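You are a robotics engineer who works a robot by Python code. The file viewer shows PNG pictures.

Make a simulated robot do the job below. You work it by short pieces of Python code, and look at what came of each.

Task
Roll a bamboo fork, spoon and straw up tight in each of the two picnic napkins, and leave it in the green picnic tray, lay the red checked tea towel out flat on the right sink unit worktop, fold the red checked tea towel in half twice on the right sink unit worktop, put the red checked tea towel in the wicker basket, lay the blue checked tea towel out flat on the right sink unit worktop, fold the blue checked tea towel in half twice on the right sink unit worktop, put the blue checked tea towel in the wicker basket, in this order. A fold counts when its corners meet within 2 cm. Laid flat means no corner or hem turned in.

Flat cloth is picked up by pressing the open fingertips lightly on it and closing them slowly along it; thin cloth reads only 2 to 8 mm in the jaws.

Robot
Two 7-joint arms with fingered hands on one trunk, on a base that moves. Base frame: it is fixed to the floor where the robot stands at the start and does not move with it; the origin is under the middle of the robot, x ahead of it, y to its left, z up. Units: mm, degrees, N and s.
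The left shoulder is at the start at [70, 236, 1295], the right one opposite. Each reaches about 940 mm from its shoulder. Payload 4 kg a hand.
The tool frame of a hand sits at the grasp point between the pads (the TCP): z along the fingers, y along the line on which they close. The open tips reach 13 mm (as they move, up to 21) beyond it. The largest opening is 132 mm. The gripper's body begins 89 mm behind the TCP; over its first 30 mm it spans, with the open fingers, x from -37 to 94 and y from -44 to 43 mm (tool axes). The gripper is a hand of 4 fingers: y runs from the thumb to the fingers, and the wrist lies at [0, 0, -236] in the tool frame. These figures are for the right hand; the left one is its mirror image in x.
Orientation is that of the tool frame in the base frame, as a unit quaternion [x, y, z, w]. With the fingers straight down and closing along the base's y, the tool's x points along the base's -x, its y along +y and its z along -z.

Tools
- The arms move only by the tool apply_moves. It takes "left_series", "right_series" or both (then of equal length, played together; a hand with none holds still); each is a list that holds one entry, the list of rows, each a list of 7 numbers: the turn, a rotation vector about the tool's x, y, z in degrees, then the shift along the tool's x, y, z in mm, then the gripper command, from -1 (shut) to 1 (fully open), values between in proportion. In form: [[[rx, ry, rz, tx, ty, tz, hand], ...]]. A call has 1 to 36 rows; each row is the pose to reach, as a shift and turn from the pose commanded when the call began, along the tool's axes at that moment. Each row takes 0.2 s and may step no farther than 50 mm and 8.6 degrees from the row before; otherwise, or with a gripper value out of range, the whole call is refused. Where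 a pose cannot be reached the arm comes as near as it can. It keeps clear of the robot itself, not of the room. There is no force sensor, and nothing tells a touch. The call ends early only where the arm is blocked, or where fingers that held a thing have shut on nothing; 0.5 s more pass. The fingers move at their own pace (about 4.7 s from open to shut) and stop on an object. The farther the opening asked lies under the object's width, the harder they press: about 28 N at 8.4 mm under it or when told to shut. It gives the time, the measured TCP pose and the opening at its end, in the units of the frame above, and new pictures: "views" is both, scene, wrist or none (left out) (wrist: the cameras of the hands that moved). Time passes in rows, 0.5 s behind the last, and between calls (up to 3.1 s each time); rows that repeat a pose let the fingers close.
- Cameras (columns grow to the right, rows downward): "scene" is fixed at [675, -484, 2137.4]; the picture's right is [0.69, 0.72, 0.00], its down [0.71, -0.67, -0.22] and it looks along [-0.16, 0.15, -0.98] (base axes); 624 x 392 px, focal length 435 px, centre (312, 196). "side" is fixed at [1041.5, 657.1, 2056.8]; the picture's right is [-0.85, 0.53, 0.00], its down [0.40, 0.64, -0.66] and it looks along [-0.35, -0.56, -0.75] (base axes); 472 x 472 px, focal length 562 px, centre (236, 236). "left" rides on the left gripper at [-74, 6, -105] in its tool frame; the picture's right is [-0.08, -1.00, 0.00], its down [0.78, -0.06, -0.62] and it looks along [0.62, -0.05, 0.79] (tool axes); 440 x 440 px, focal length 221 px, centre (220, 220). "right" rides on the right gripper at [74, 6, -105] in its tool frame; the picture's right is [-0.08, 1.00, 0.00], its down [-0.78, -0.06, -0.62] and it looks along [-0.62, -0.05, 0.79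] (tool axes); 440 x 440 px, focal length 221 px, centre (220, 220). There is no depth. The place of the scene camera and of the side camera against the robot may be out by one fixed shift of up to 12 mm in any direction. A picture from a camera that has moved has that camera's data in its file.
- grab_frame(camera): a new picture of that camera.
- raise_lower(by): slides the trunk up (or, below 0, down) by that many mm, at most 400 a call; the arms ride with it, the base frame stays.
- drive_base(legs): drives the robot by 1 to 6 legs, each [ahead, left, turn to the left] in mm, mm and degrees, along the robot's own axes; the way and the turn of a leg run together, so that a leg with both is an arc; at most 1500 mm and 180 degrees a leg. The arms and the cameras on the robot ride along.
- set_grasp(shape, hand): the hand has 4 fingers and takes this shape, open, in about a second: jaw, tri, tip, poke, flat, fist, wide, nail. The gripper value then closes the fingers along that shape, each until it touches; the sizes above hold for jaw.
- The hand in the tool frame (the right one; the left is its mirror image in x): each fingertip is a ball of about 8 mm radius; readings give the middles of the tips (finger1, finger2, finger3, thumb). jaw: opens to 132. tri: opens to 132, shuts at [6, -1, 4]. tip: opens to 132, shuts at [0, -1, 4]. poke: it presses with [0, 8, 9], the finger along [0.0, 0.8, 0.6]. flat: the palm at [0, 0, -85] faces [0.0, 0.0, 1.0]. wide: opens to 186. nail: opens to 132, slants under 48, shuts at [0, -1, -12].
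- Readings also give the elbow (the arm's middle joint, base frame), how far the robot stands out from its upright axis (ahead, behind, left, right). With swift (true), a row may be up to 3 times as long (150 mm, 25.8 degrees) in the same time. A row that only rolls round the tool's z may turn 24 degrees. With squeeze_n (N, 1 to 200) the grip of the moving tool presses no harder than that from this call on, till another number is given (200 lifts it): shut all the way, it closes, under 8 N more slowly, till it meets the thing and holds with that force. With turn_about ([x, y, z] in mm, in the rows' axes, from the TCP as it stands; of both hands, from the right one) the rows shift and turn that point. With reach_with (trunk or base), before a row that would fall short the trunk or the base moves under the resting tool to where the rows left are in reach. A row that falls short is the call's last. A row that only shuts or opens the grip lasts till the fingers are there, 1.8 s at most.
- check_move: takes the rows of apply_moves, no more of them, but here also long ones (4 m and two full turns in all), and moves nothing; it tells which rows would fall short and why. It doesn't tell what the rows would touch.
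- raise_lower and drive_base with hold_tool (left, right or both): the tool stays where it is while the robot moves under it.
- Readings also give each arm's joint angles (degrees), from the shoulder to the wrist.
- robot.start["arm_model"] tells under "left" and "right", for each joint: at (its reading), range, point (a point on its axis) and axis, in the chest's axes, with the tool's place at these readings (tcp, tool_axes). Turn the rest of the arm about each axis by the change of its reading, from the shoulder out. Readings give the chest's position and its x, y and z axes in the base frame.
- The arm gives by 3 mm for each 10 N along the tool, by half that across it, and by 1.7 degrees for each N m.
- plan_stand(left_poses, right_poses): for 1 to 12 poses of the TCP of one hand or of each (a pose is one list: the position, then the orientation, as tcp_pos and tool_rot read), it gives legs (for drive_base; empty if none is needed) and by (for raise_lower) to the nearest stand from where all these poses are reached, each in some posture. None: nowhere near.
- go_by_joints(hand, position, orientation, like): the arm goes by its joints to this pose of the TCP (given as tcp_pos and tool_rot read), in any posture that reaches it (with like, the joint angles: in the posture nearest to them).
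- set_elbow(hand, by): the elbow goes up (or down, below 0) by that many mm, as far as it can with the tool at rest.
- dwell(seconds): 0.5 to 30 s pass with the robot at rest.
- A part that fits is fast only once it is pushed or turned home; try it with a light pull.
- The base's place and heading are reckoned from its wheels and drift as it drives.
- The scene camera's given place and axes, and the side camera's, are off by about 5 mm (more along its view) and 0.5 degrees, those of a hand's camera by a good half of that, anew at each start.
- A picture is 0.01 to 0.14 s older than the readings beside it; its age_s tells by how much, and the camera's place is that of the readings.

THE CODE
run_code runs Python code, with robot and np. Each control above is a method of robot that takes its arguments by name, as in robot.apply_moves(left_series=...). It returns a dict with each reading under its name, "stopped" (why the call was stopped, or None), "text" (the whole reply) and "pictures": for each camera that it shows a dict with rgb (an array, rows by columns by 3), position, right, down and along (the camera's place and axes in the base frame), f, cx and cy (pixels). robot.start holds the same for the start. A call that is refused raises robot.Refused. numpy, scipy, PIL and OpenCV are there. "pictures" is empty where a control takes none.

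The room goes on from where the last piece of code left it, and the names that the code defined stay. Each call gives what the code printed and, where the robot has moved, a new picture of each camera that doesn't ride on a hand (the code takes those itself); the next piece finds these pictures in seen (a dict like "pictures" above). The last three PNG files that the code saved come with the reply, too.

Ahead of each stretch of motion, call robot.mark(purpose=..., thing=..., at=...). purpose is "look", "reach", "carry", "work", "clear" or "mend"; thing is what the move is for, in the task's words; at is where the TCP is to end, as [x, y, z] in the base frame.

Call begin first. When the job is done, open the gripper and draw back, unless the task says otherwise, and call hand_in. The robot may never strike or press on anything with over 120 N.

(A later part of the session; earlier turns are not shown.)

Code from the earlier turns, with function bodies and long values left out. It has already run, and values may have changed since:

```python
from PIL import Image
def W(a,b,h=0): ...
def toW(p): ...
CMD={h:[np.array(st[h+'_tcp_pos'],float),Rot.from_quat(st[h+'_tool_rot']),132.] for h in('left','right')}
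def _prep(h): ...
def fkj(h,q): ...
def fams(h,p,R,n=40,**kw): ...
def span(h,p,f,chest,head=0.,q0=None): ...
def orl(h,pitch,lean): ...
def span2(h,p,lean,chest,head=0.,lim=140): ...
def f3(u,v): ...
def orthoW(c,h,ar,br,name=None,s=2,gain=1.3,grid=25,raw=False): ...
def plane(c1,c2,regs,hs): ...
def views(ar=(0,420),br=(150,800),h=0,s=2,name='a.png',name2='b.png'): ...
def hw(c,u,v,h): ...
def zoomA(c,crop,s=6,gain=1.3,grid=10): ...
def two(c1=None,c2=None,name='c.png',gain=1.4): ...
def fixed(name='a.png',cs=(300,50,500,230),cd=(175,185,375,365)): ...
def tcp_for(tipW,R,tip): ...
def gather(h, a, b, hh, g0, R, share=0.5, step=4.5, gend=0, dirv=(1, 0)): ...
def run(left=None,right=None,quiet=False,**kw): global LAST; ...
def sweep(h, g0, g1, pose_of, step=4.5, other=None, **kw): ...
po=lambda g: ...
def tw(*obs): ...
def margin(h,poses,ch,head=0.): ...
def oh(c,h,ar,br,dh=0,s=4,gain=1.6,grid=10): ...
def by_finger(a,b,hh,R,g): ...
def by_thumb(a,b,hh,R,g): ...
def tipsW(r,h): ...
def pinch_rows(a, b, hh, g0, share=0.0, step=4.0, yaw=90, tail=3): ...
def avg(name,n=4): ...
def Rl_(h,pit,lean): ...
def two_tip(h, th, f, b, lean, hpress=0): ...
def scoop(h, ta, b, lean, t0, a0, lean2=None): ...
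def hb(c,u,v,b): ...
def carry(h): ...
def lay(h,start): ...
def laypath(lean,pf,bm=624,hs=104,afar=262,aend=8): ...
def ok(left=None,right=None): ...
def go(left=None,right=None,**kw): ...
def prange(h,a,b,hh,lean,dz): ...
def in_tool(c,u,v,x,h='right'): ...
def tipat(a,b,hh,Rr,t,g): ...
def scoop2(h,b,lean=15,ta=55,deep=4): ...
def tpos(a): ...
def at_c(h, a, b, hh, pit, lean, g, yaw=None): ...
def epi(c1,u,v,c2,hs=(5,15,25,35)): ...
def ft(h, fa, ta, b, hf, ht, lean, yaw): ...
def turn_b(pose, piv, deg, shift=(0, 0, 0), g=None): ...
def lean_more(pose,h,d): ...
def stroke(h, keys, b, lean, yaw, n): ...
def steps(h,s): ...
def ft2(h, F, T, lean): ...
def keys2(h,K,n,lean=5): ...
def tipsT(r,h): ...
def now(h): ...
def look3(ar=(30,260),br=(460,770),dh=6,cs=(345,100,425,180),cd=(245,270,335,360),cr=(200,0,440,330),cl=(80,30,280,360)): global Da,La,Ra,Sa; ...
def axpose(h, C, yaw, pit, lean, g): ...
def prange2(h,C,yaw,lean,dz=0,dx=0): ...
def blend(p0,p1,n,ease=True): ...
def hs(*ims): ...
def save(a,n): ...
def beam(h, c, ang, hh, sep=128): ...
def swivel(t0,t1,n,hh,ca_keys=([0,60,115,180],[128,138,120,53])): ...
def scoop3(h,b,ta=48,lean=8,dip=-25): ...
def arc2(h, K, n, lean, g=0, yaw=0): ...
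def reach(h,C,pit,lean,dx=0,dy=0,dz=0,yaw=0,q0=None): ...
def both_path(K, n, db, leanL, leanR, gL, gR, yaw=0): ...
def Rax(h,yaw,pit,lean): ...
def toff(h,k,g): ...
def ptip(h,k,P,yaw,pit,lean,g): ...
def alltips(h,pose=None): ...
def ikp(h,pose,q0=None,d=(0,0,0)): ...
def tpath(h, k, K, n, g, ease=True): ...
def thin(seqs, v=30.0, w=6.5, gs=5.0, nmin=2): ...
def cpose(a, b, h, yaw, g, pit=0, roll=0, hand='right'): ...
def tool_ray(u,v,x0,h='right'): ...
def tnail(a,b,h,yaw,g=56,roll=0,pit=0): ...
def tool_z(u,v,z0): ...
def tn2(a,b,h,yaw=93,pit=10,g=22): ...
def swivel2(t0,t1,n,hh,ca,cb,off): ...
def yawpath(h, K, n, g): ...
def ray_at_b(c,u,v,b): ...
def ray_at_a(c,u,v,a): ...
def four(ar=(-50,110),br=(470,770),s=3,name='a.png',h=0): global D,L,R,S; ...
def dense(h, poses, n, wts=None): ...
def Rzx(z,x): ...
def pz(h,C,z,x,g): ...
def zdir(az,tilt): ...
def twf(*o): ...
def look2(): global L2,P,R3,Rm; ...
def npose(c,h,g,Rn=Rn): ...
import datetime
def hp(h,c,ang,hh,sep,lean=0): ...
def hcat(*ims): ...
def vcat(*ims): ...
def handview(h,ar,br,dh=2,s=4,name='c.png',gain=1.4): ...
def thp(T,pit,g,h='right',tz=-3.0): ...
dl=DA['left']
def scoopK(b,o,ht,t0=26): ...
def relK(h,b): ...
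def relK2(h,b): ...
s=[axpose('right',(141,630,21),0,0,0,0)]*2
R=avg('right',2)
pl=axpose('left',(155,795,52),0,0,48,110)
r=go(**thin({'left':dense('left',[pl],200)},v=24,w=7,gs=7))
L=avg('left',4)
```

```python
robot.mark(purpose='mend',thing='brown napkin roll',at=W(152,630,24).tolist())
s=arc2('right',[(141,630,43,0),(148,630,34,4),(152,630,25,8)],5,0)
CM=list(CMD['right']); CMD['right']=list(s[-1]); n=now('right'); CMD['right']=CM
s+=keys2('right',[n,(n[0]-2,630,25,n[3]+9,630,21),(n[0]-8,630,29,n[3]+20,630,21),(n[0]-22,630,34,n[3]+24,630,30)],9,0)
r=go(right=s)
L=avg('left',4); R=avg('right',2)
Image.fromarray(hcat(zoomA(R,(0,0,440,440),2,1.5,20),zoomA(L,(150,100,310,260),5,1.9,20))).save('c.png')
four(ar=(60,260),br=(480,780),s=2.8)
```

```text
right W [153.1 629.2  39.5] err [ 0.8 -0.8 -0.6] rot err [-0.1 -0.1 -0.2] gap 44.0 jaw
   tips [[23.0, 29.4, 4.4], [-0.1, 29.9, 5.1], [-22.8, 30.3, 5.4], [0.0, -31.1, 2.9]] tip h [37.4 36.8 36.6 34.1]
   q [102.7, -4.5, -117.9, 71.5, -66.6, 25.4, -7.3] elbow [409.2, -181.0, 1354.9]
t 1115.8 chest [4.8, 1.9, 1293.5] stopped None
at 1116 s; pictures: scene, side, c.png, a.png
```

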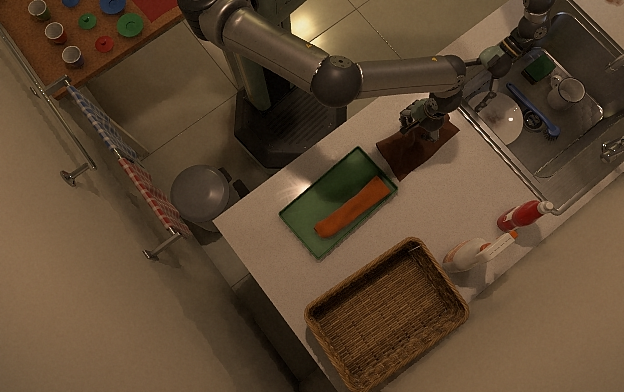

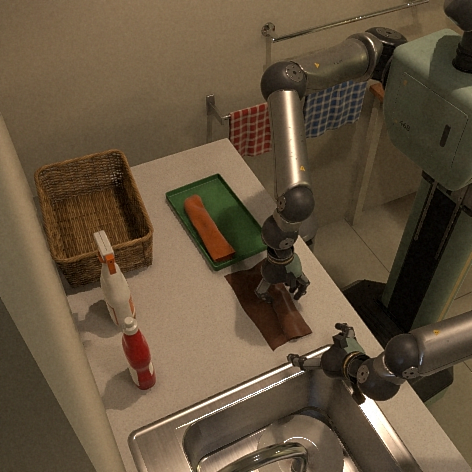

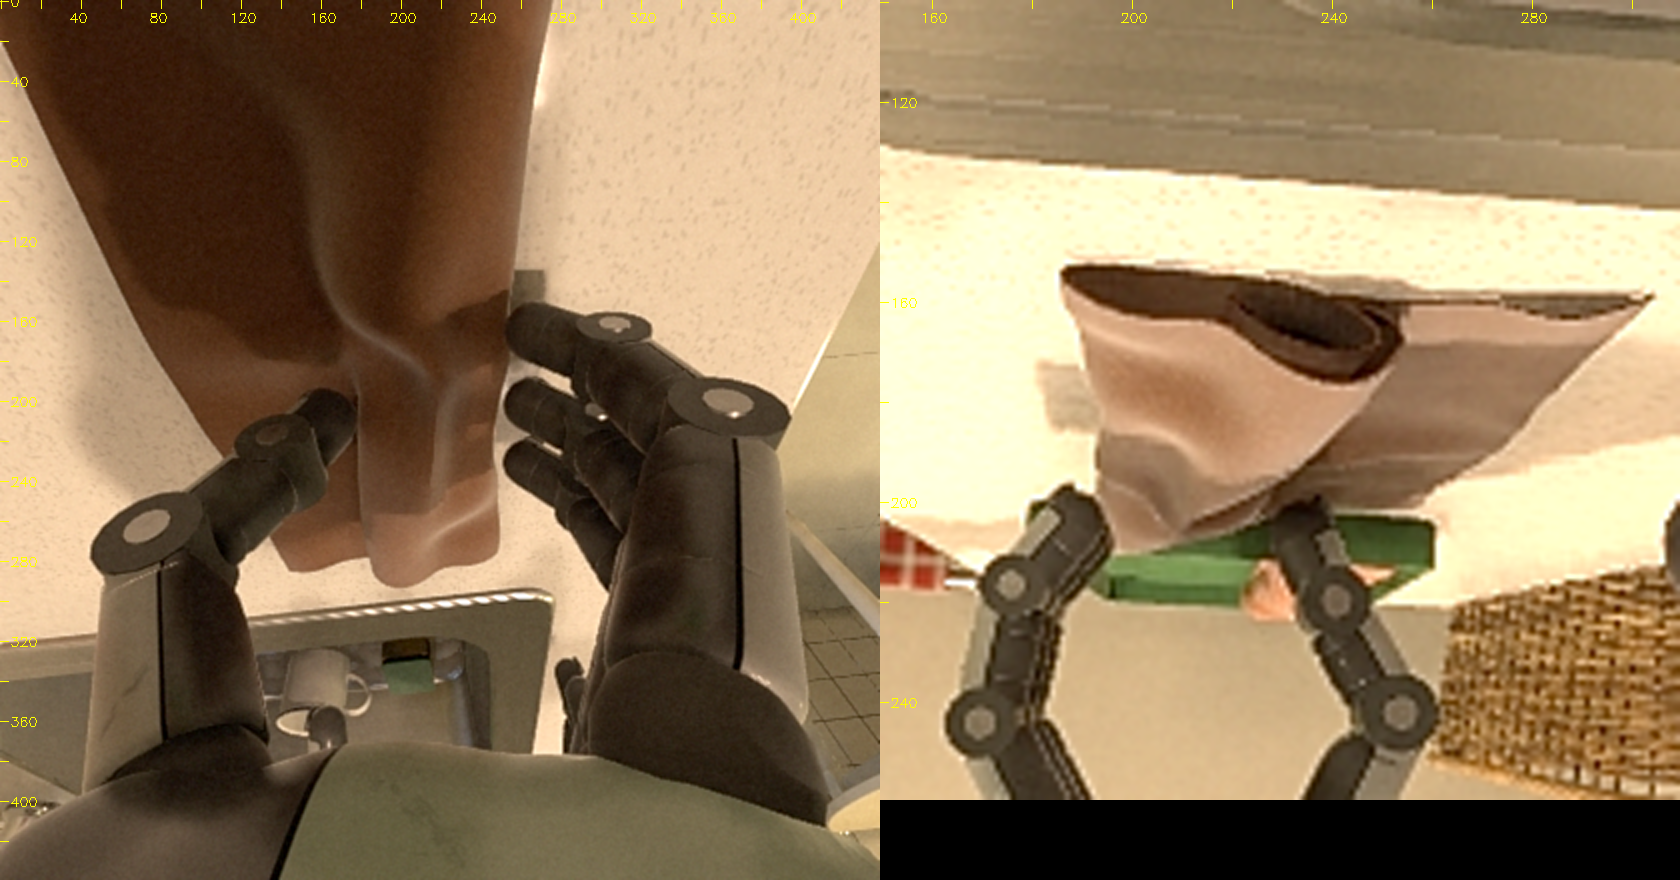

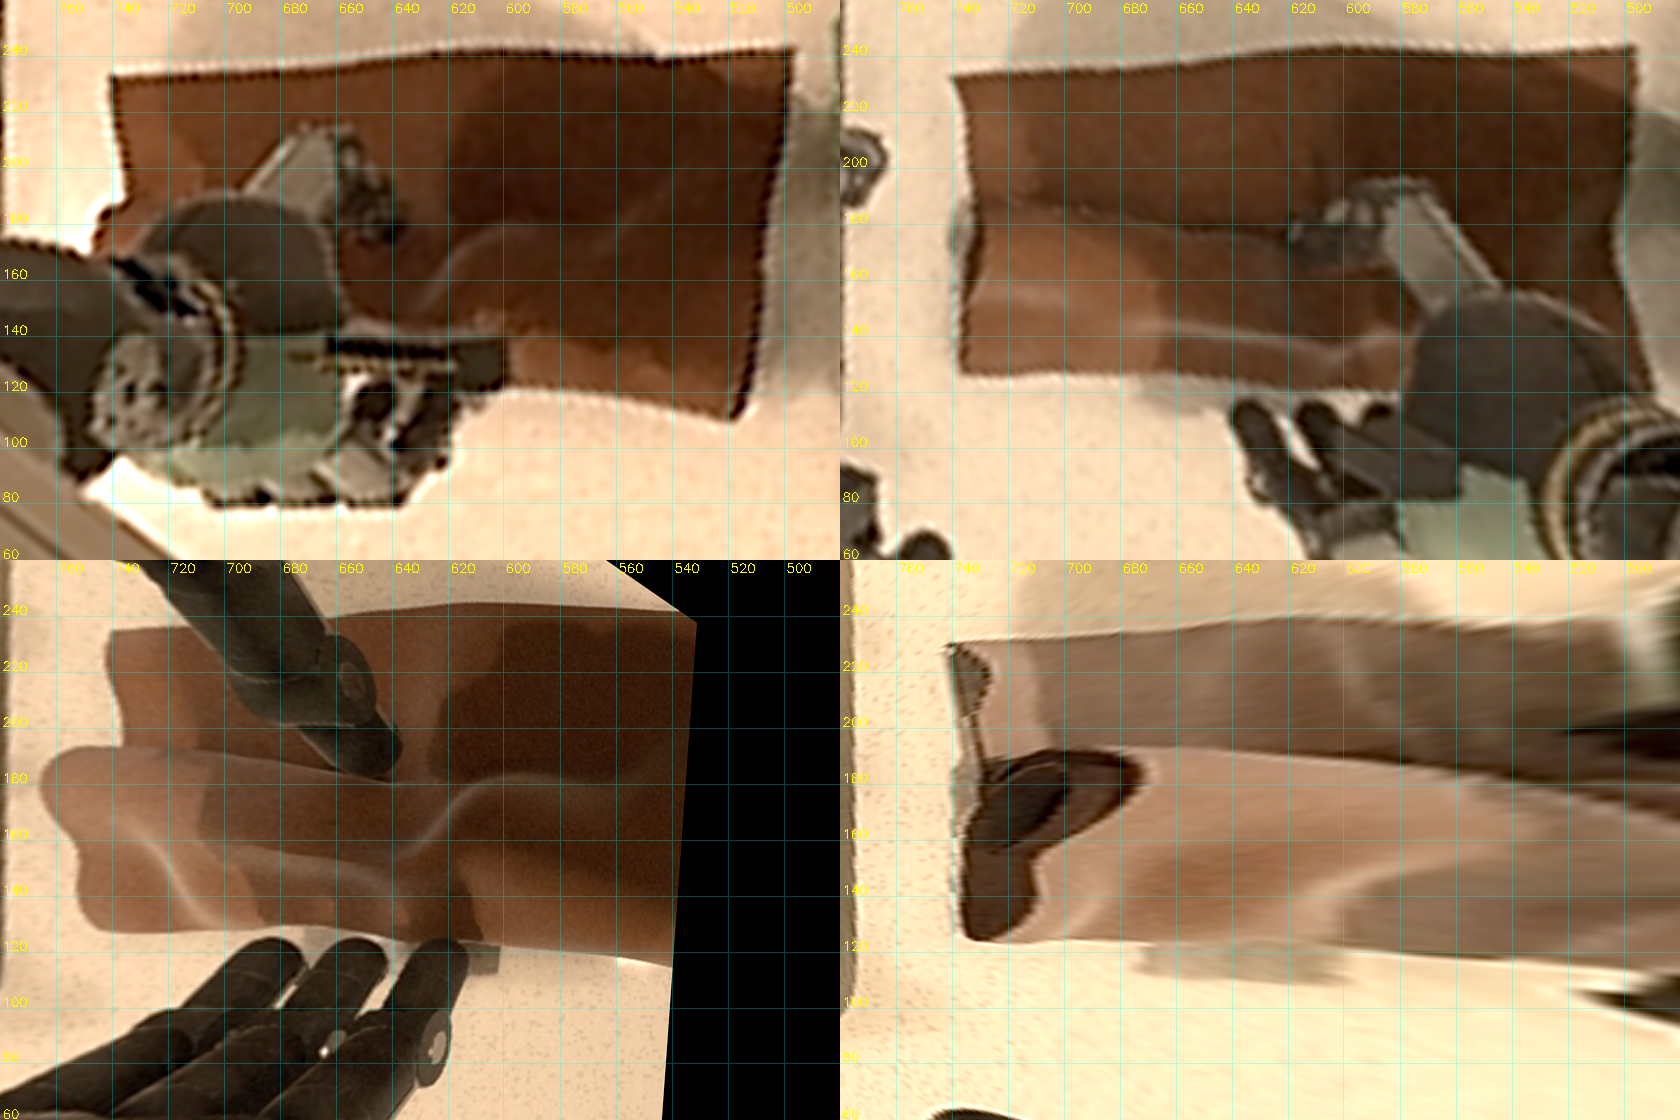

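```python
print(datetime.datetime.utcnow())
robot.mark(purpose='mend',thing='brown napkin roll',at=W(200,556,10).tolist())
bl,br_=690,556
sl=dense('left',[axpose('left',(185,745,66),0,0,20,50),ft2('left',(201+dl,bl+3,40),(227+dl,bl+3,38),3),ft2('left',(201+dl,bl,12.5),(225+dl,bl,7.6),1)],300,wts=[6,5,4])
sr=dense('right',[ft2('right',(165,600,52),(208,600,50),1),ft2('right',(205,558,38),(232,558,36),2),ft2('right',(206,br_,10.5),(230,br_,5.8),1)],300,wts=[5,6,4])
r=go(**thin({'left':sl,'right':sr},v=20,w=7,gs=5.4),squeeze_n=8)
print(tipsT(r,'left'),tipsT(r,'right'))
R,L=two()
```

```text
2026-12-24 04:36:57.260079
left hand would fall short: row 21 (row 21: the arm would meet the other arm; short by 10.0 mm and 2.0 degrees; the last pose is in reach with the trunk moved by -50.0 mm; with reach_with the robot looks for a place from which the rows are in reach)
NOT RUN
Traceback (most recent call last):
  File "code394", line 7, in <module>
    print(tipsT(r,'left'),tipsT(r,'right'))
          ~~~~~^^^^^^^^^^
  File "code130", line 13, in tipsT
    t=toW(tips(r,h)); t[:,2]-=HO[h]; return t.round(1)
          ~~~~^^^^^
  File "code4", line 13, in tips
    Rm=Rot.from_quat(st[h+'_tool_rot']).as_matrix()
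                     ~~^^^^^^^^^^^^^^^
TypeError: 'NoneType' object is not subscriptable
at 1116 s; pictures: scene, side
```

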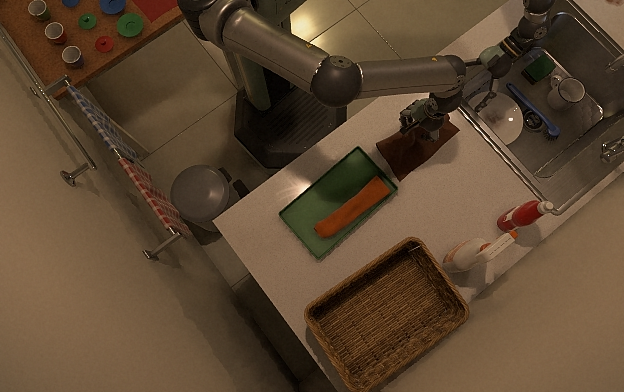

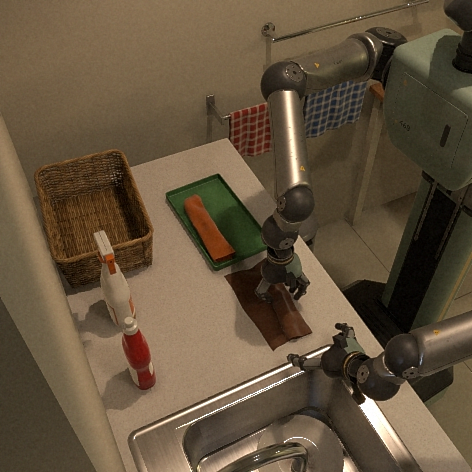

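```python
bl,br_=696,548
sl=dense('left',[axpose('left',(185,755,66),0,0,22,50),ft2('left',(201+dl,bl+4,40),(227+dl,bl+4,38),5),ft2('left',(201+dl,bl,12.8),(225+dl,bl,7.6),3)],300,wts=[6,5,4])
sr=dense('right',[ft2('right',(165,590,52),(208,590,50),2),ft2('right',(205,550,38),(232,550,36),3),ft2('right',(206,br_,10.8),(230,br_,5.8),3)],300,wts=[5,6,4])
r=go(**thin({'left':sl,'right':sr},v=20,w=7,gs=5.4),squeeze_n=8)
if r:
    print(tipsT(r,'left'),tipsT(r,'right'))
    R,L=two()
```

```text
left W [211.2 694.   14.4] err [ 0.6 -2.3  1.6] rot err [ 0.1 -0.1 -0.1] gap 5.5 jaw
   tips [[-22.6, 10.1, 5.1], [-0.4, 11.2, 6.2], [22.8, 11.5, 5.8], [1.1, -9.9, 2.1]] tip h [10.9 11.2 12.8 10. ]
   q [99.7, 1.2, -135.8, 52.8, -65.4, 46.9, -43.2] elbow [417.0, 220.9, 1331.0]
right W [218.4 546.1  17. ] err [ 0.3 -1.6  0.6] rot err [ 0.2 -0.1 -0. ] gap 6.6 jaw
   tips [[23.1, 10.7, 5.3], [-0.2, 10.4, 4.3], [-22.6, 11.2, 4.6], [0.2, -11.1, 1.8]] tip h [13.2 15.3 16.4 12.6]
   q [98.6, -2.8, -130.2, 51.9, -65.0, 44.7, -26.6] elbow [415.0, -195.0, 1326.0]
t 1121.2 chest [4.3, -0.3, 1293.7] stopped None
[[199.9 716.3  12.9]
 [198.8 694.   13.2]
 [199.  670.9  14.8]
 [220.3 692.8  12. ]] [[206.4 523.3   9.7]
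 [207.3 546.6  11.8]
 [206.7 568.9  12.9]
 [228.7 546.    9.1]]
at 1121 s; pictures: scene, side, c.png
```

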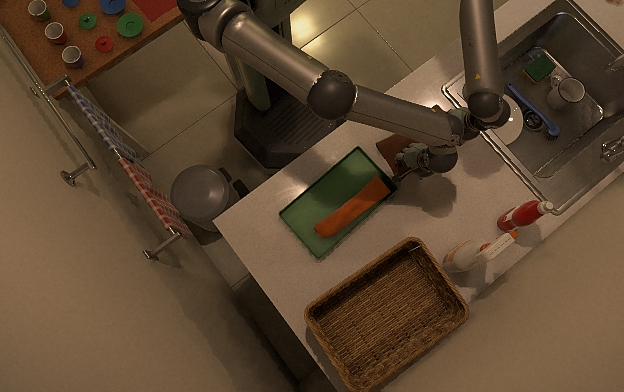

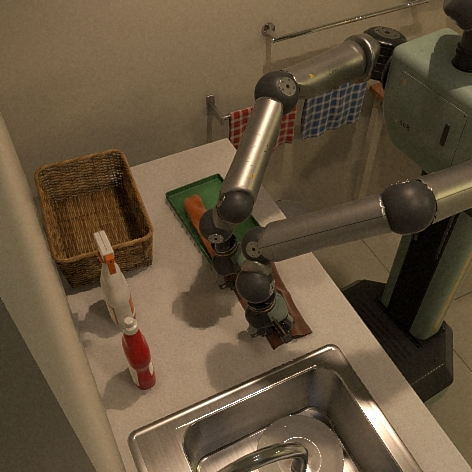

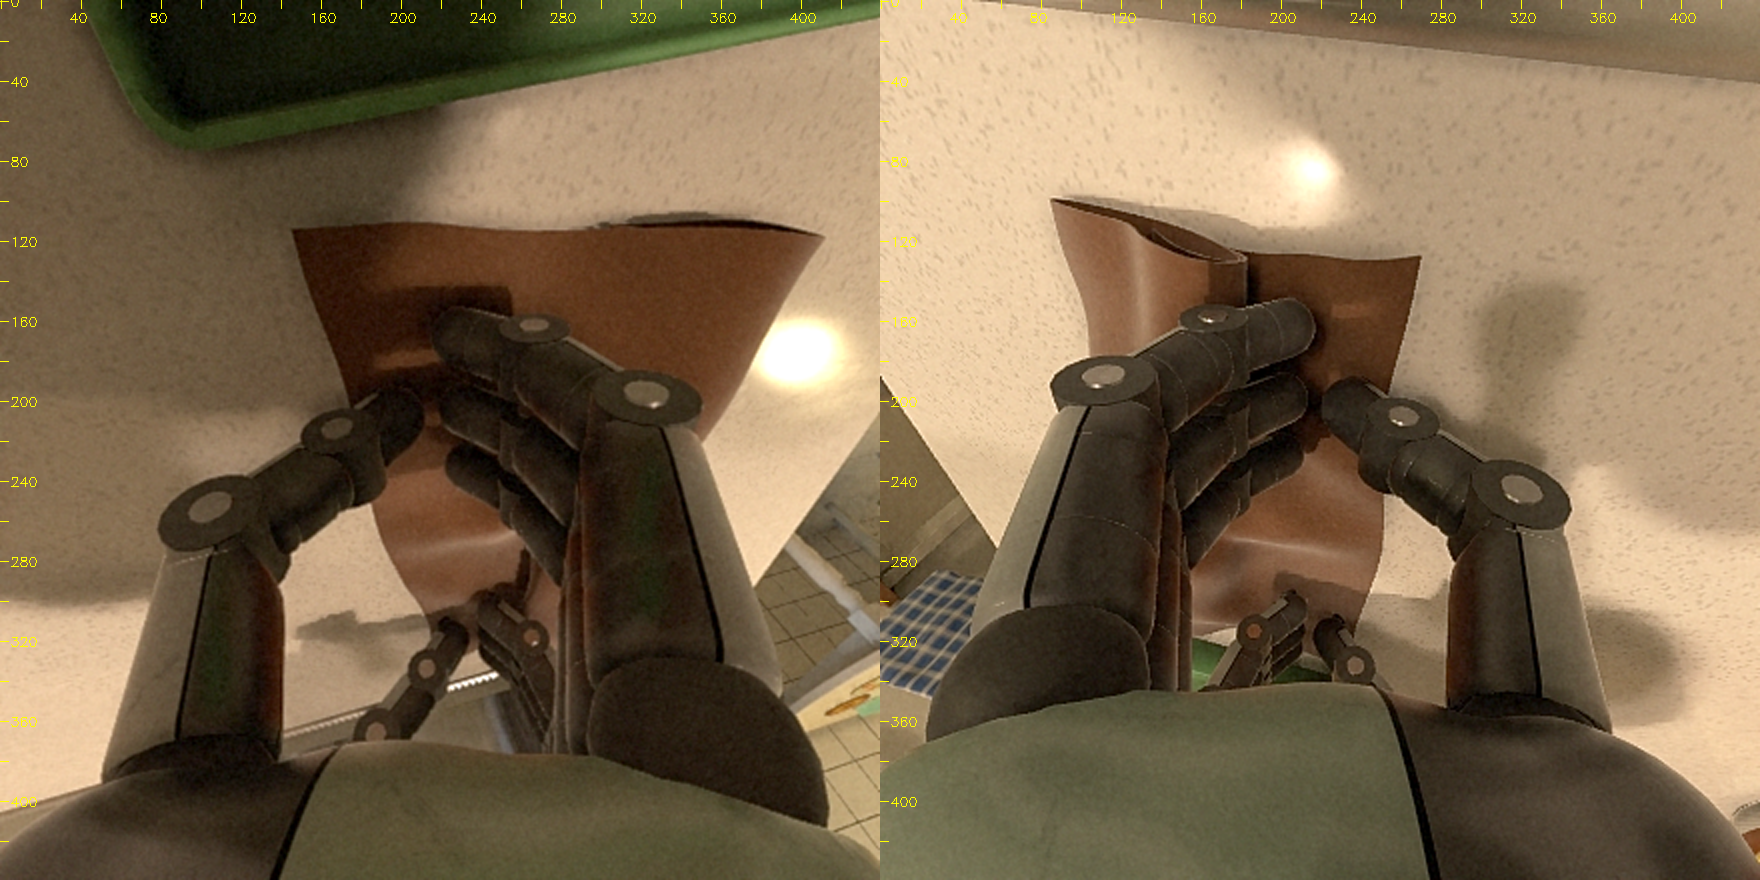

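```python
sl=keys2('left',[now('left'),(185+dl,bl,12.8,225+dl,bl,7.2),(167+dl,bl,12.8,225+dl,bl,7.0)],10,3)
sr=keys2('right',[now('right'),(192,br_,10.8,230,br_,5.6),(176,br_,10.8,230,br_,5.6)],10,3)
r=go(left=sl,right=sr)
print(tipsT(r,'left'),tipsT(r,'right'))
R,L=two()
```

```text
left W [192.9 694.6  15.7] err [-0.2 -1.6  3.2] rot err [ 0.4 -0.   0.2] gap 44.2 jaw
   tips [[-23.0, 25.6, 5.9], [0.1, 25.4, 5.1], [23.4, 25.5, 6.5], [-0.2, -35.0, 3.6]] tip h [11.4 13.4 13.3  8.3]
   q [102.9, 12.7, -126.6, 73.7, -61.4, 28.0, -33.6] elbow [410.0, 286.9, 1351.9]
right W [203.  546.9  19.3] err [ 0.5 -0.9  3. ] rot err [ 0.5 -0.2 -0. ] gap 38.9 jaw
   tips [[23.6, 24.3, 5.1], [0.9, 25.2, 4.9], [-22.5, 25.1, 5.4], [0.2, -30.9, 3.7]] tip h [15.5 17.1 17.8 12.3]
   q [101.0, 5.6, -122.3, 70.1, -62.5, 27.2, -17.3] elbow [414.9, -243.0, 1344.0]
t 1123.7 chest [2.8, 0.2, 1293.6] stopped None
[[166.7 717.4  13.4]
 [167.1 694.3  15.4]
 [166.9 671.   15.3]
 [227.3 694.5  10.3]] [[178.2 523.6  12. ]
 [177.4 546.3  13.6]
 [177.6 569.7  14.3]
 [233.4 546.9   8.8]]
at 1124 s; pictures: scene, side, c.png
```

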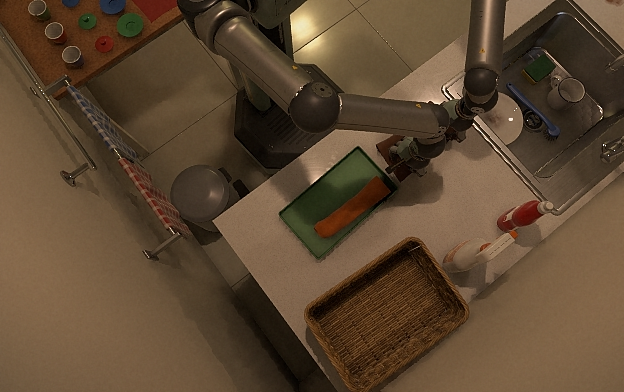

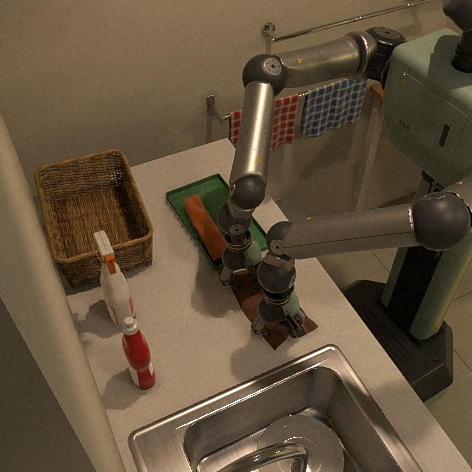

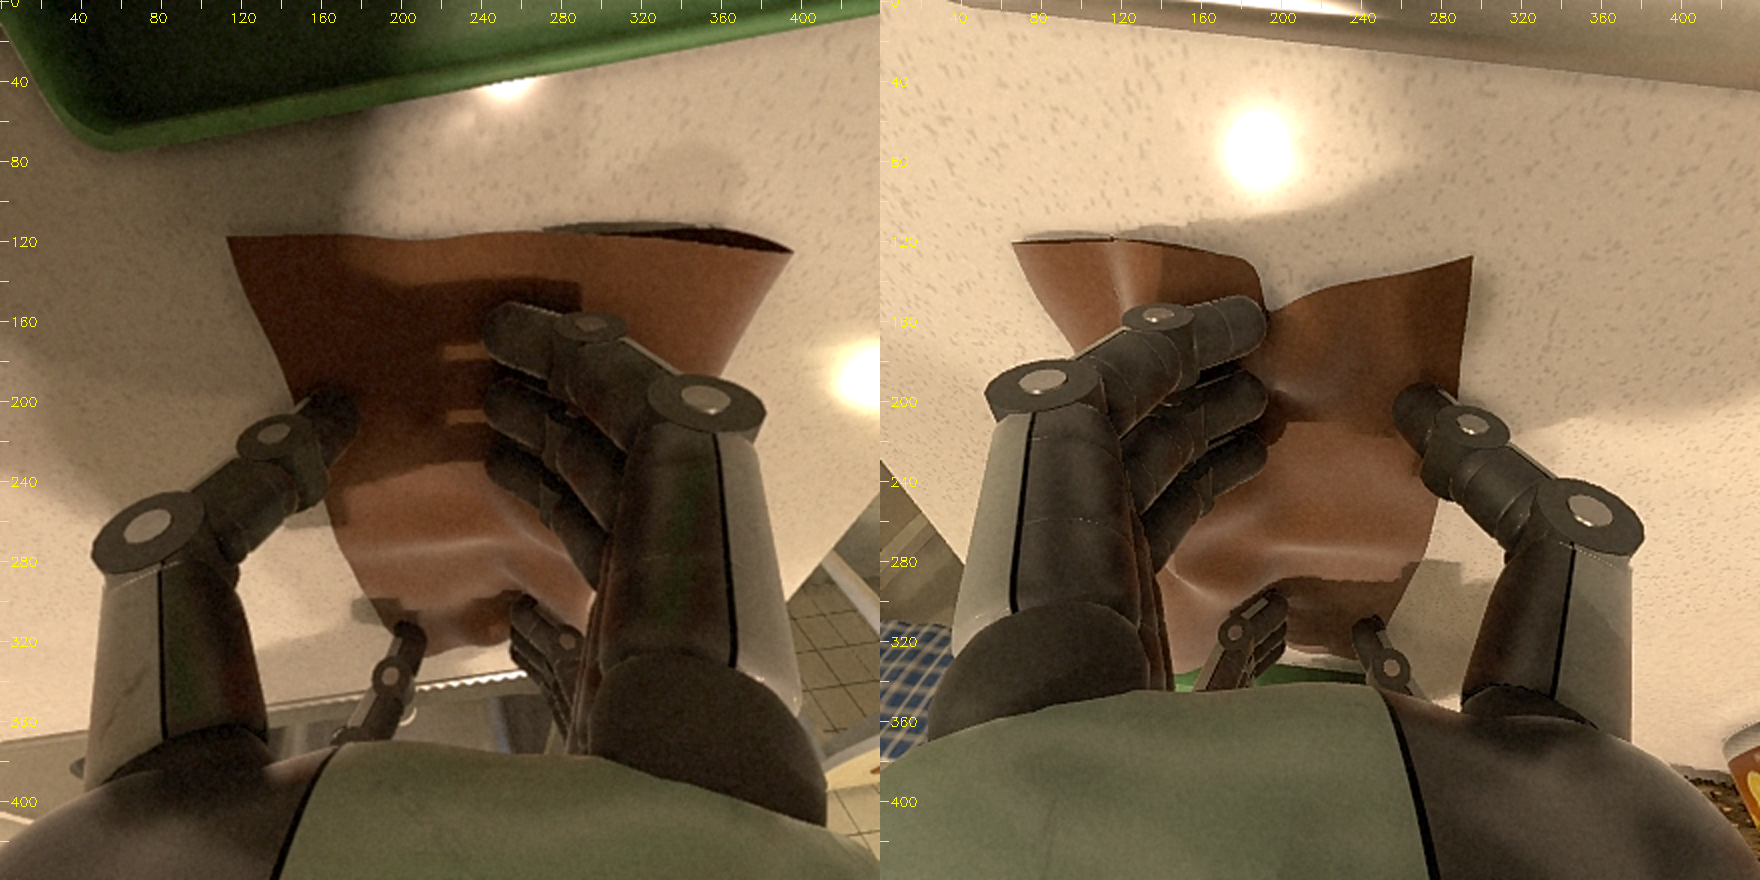

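```python
robot.mark(purpose='reach',thing='brown napkin roll',at=W(145,516,10).tolist())
sl=dense('left',[ft2('left',(168+dl,bl,34),(226+dl,bl,30),3),ft2('left',(130+dl,725,52),(212+dl,725,52),8),ft2('left',(104+dl,738,46),(200+dl,738,46),8)],300,wts=[4,5,3])
sr=dense('right',[ft2('right',(177,br_,32),(231,br_,28),3),ft2('right',(126,525,54),(208,525,54),8),ft2('right',(96,516,50),(192,516,50),8)],300,wts=[4,5,3])
r=go(**thin({'left':sl,'right':sr},v=20,w=7,gs=5.4))
R,L=two(avg('right',3),avg('left',3))
four(ar=(60,260),br=(480,780),s=2.8)
```

```text
left W [148.6 737.5  48.2] err [ 0.  -1.1 -0.3] rot err [ 0.  -0.2  0.1] gap 77.7 jaw
   tips [[-22.9, 46.4, 5.4], [0.0, 46.0, 5.5], [23.6, 47.1, 6.3], [-0.3, -48.0, 3.3]] tip h [40.2 43.2 45.6 44.4]
   q [108.7, 31.3, -123.0, 96.8, -58.8, 17.5, -30.2] elbow [369.0, 394.1, 1377.1]
right W [143.4 514.5  57.2] err [ 0.3 -0.9 -0.8] rot err [-0.2 -0.2  0.2] gap 77.2 jaw
   tips [[23.1, 47.6, 4.9], [-0.1, 46.4, 5.0], [-22.6, 47.1, 5.4], [0.7, -47.5, 4.2]] tip h [49.8 52.9 55.7 52.3]
   q [106.8, 22.8, -116.3, 100.6, -59.7, 13.2, -5.7] elbow [391.0, -343.9, 1376.0]
t 1127.1 chest [5.3, 0.5, 1293.4] stopped None
at 1127 s; pictures: scene, side, c.png, a.png
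```

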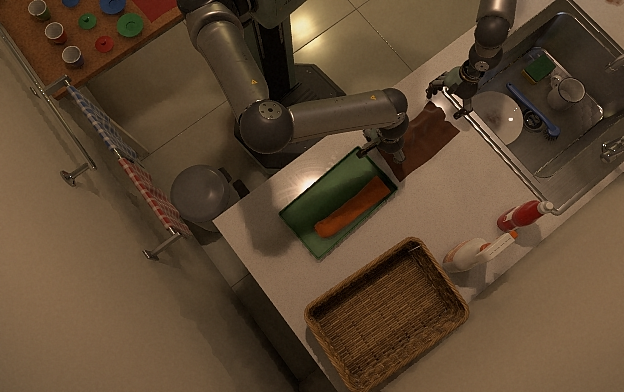

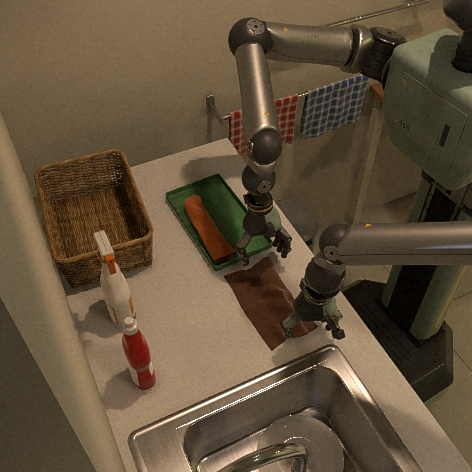

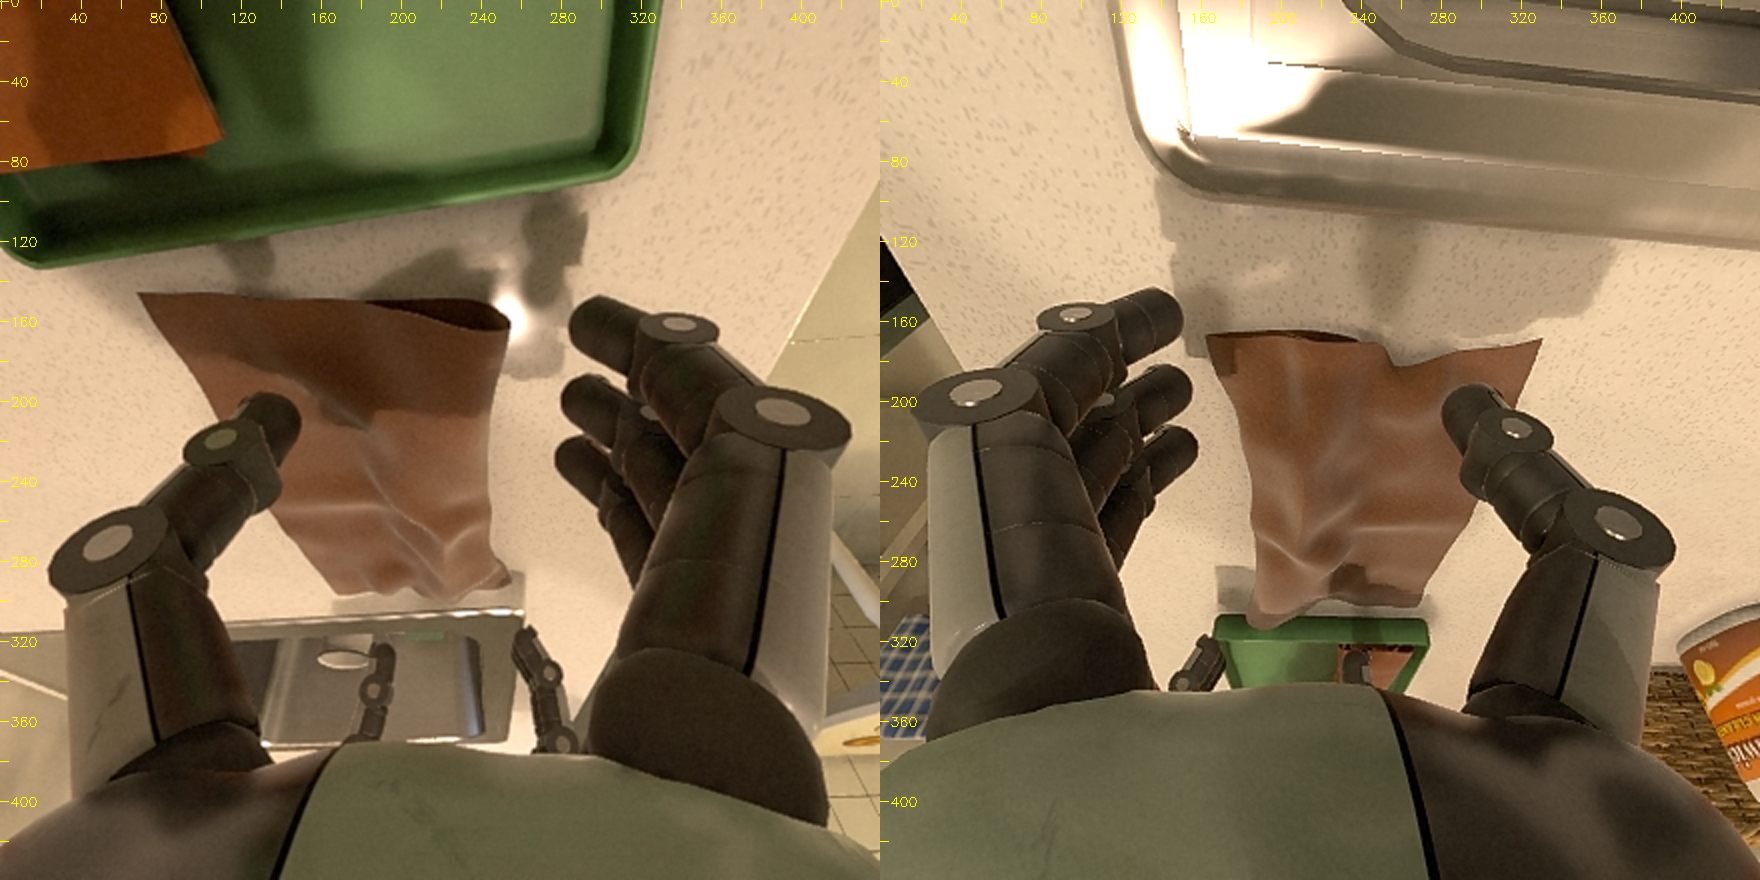

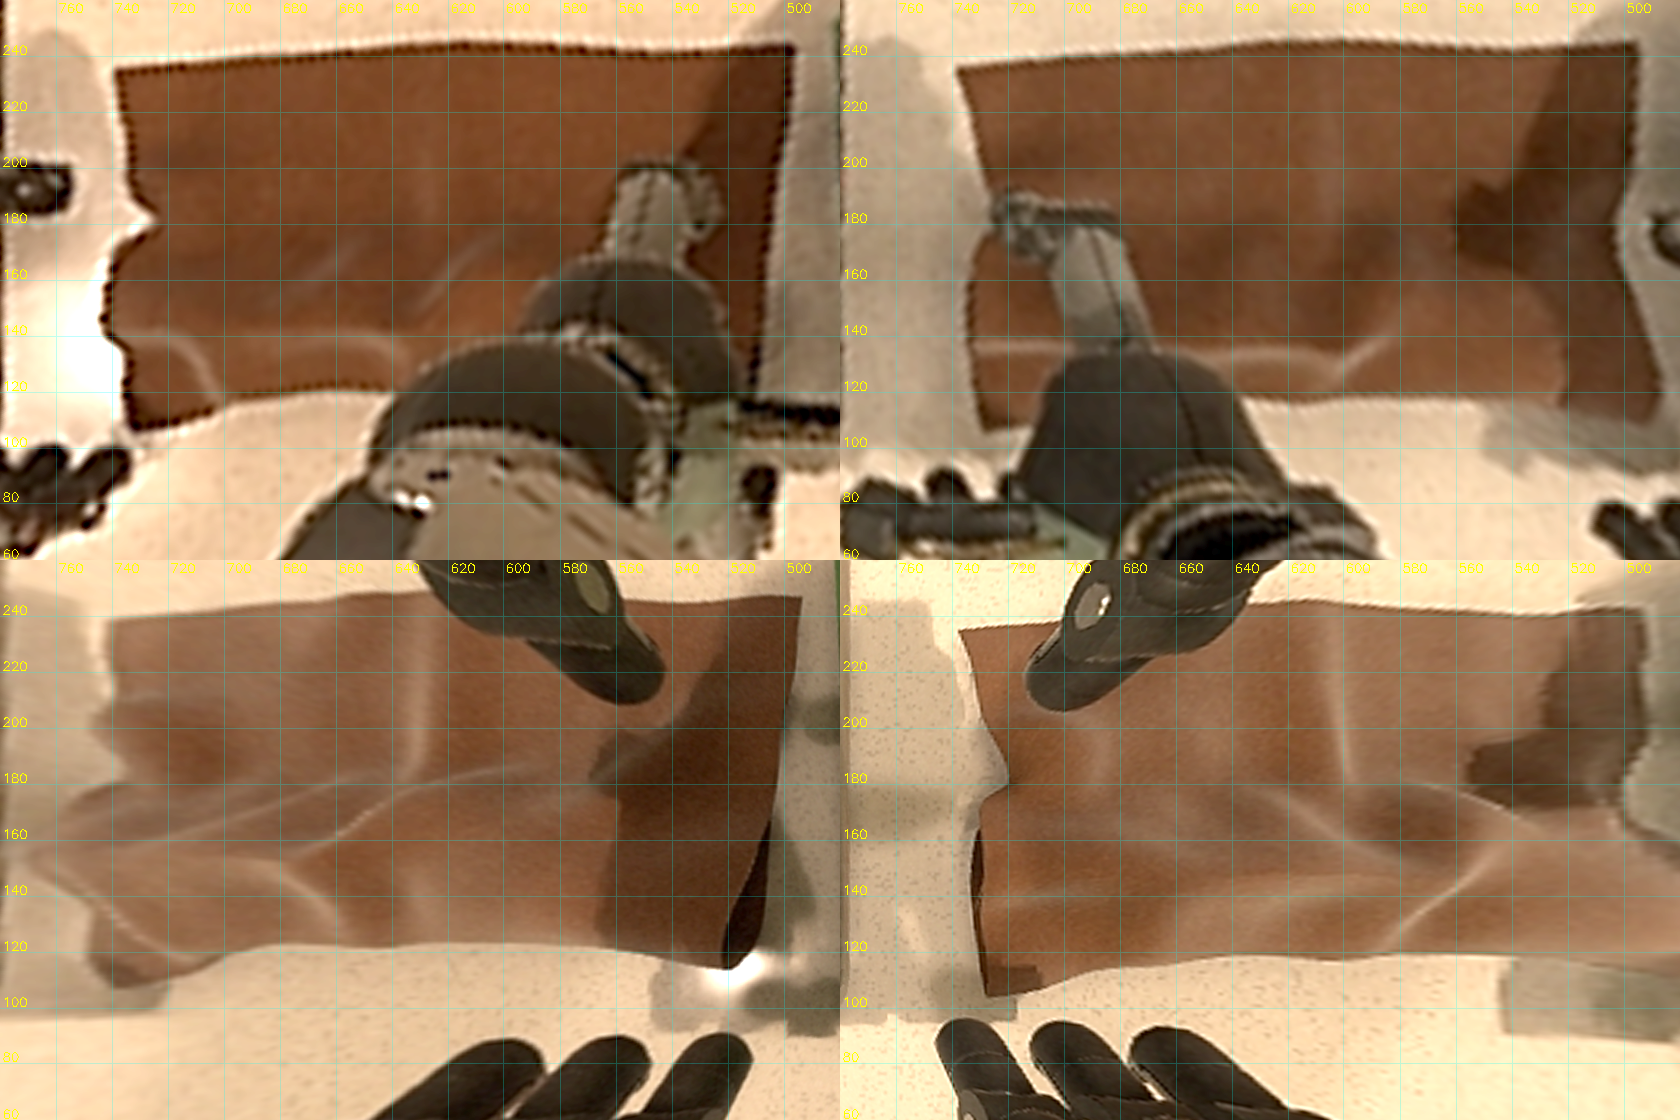

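```python
bl,br_=721,525
sl=keys2('left',[now('left'),(96+dl,bl+3,24,184+dl,bl+3,26),(95+dl,bl,9.0,181+dl,bl,9.6)],6,(8,1))
sr=keys2('right',[now('right'),(98,br_-1,24,179,br_-1,26),(99,br_,7.0,176,br_,7.6)],6,(8,1))
r=go(left=sl,right=sr,squeeze_n=9)
print(tipsT(r,'left'),tipsT(r,'right'))
R,L=two()
```

```text
left W [134.4 720.3  12.5] err [-0.1 -0.8  0.7] rot err [-0.1 -0.4  0.2] gap 68.2 jaw
   tips [[-23.6, 42.1, 4.6], [-0.1, 41.9, 6.1], [23.2, 42.8, 5.2], [0.6, -42.5, 4.2]] tip h [7.9 6.7 7.8 8. ]
   q [105.5, 24.6, -123.8, 97.5, -60.9, 11.0, -24.4] elbow [390.0, 356.0, 1364.0]
right W [137.  524.5  16.1] err [ 0.5 -0.5  0.8] rot err [ 0.  -0.  -0.2] gap 56.8 jaw
   tips [[23.9, 37.0, 4.8], [-0.1, 36.9, 5.1], [-23.6, 37.1, 6.0], [0.3, -38.1, 3.8]] tip h [11.1 11.2 10.7 12.1]
   q [103.3, 14.3, -118.6, 95.6, -62.6, 10.6, -3.7] elbow [408.0, -293.9, 1358.1]
t 1128.8 chest [5.0, 0.5, 1293.5] stopped None
[[ 92.3 744.    9.9]
 [ 92.5 720.5   8.7]
 [ 91.5 697.2   9.8]
 [176.9 719.5  10. ]] [[100.1 500.6   7.6]
 [100.1 524.6   7.7]
 [ 99.8 548.1   7.2]
 [175.1 524.3   8.6]]
at 1129 s; pictures: scene, side, c.png
```

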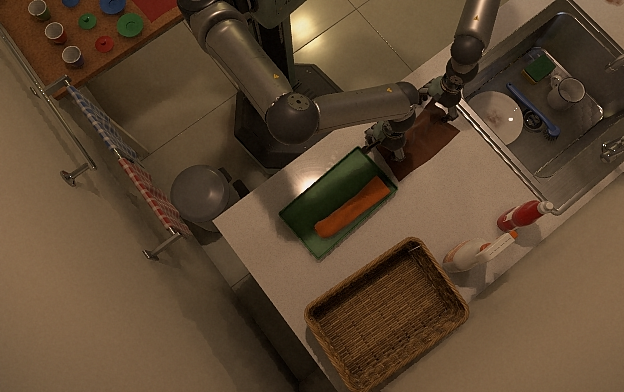

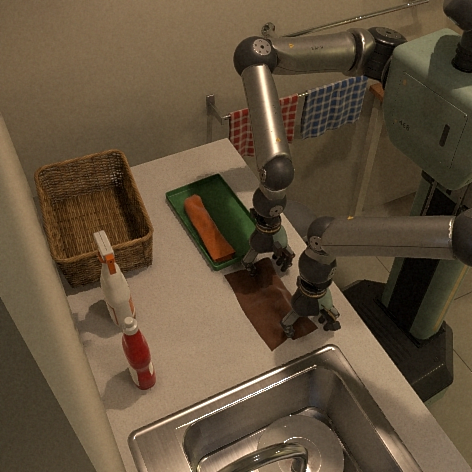

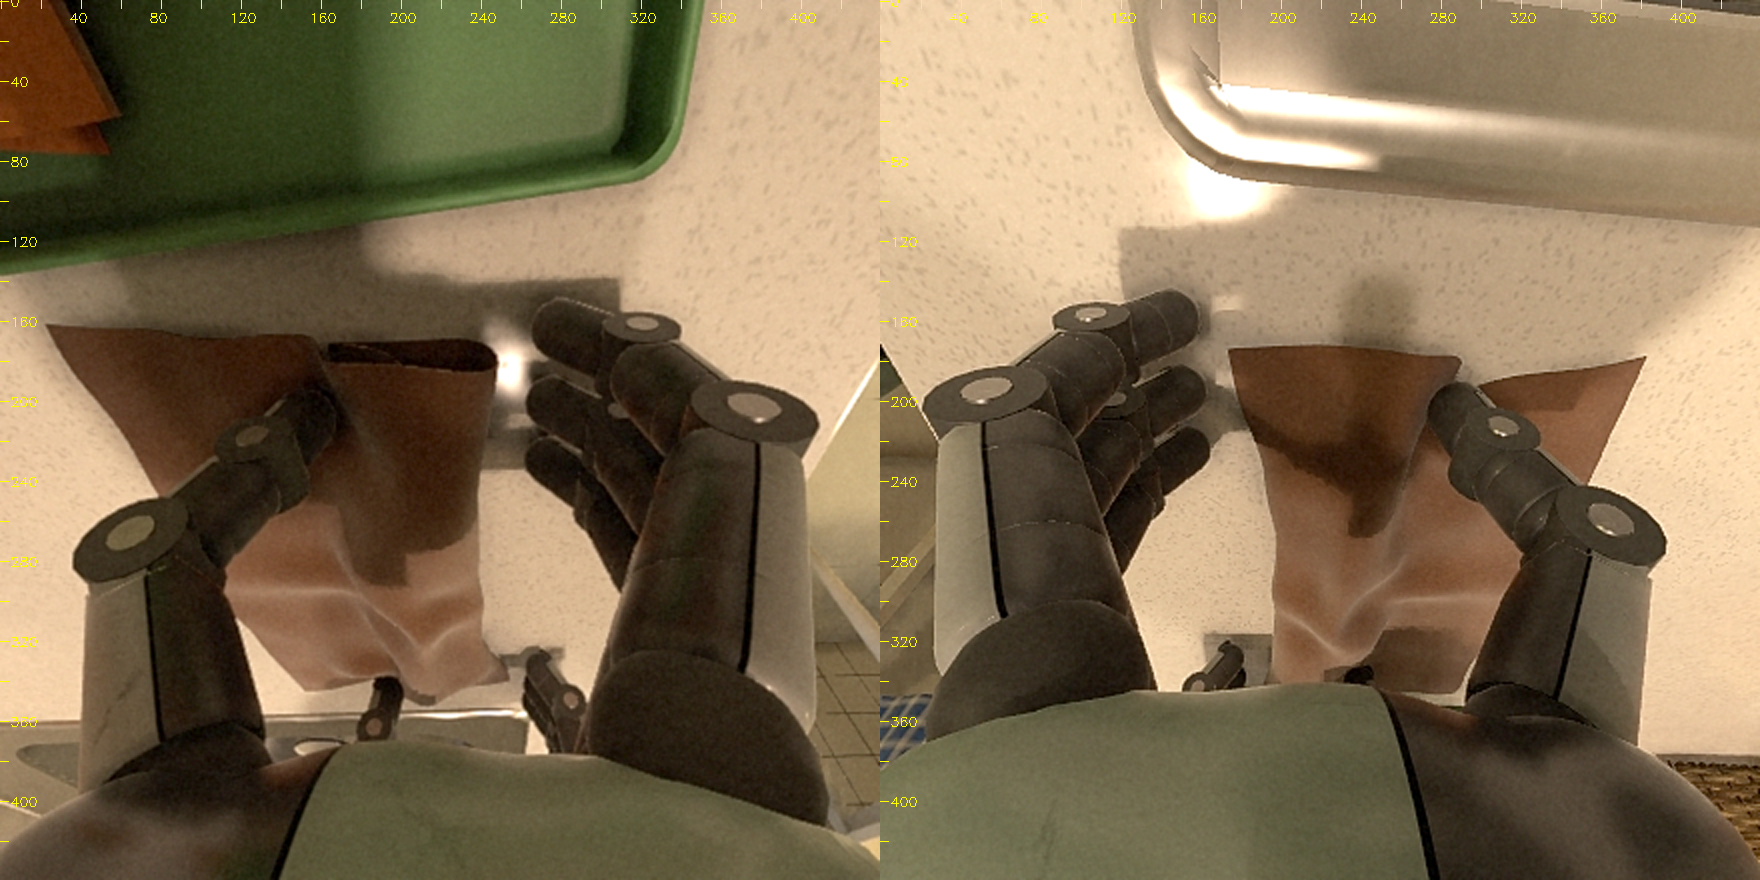

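```python
bl=717
sl=keys2('left',[now('left'),(110+dl,718,9.0,162+dl,718,9.8),(124+dl,bl,9.0,142+dl,bl,9.8)],16,1)
sr=keys2('right',[now('right'),(112,br_,7.2,160,br_,8.0),(124,br_,7.2,142,br_,8.0)],16,1)
sl+=[sl[-1]]*2; sr+=[sr[-1]]*2
r=go(left=sl,right=sr,squeeze_n=9)
print(tipsT(r,'left'),tipsT(r,'right'))
R,L=two(); S,D=fixed(cs=(350,60,490,200),cd=(220,230,360,370))
```

```text
left W [129.7 715.6  12.1] err [ 0.1 -1.5  0.2] rot err [ 0.3 -0.1  0.1] gap 9.2 jaw
   tips [[-23.5, 9.5, 4.0], [0.1, 13.4, 5.4], [23.3, 12.2, 3.1], [0.5, -8.1, 1.0]] tip h [ 7.8  6.8  9.4 11.1]
   q [105.4, 24.8, -123.4, 98.7, -60.8, 10.4, -23.5] elbow [389.0, 356.9, 1364.0]
right W [133.2 524.6  15.6] err [ 1.2 -0.3 -0. ] rot err [ 0.3 -0.1 -0.2] gap 10.1 jaw
   tips [[23.1, 10.7, 4.4], [-0.5, 11.5, 4.3], [-22.5, 14.5, 4.3], [0.0, -9.0, 0.9]] tip h [10.8 11.4 11.8 14.6]
   q [103.3, 14.5, -118.5, 96.4, -62.6, 10.2, -3.2] elbow [406.9, -295.9, 1358.0]
t 1134.1 chest [4.9, 0.4, 1293.5] stopped None
[[120.2 739.    9.8]
 [116.2 715.4   8.8]
 [117.4 692.3  11.4]
 [137.8 715.1  13.1]] [[122.6 501.5   7.3]
 [121.7 525.1   7.9]
 [118.6 547.1   8.3]
 [142.2 524.6  11.1]]
at 1134 s; pictures: scene, side, c.png, a.png
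```

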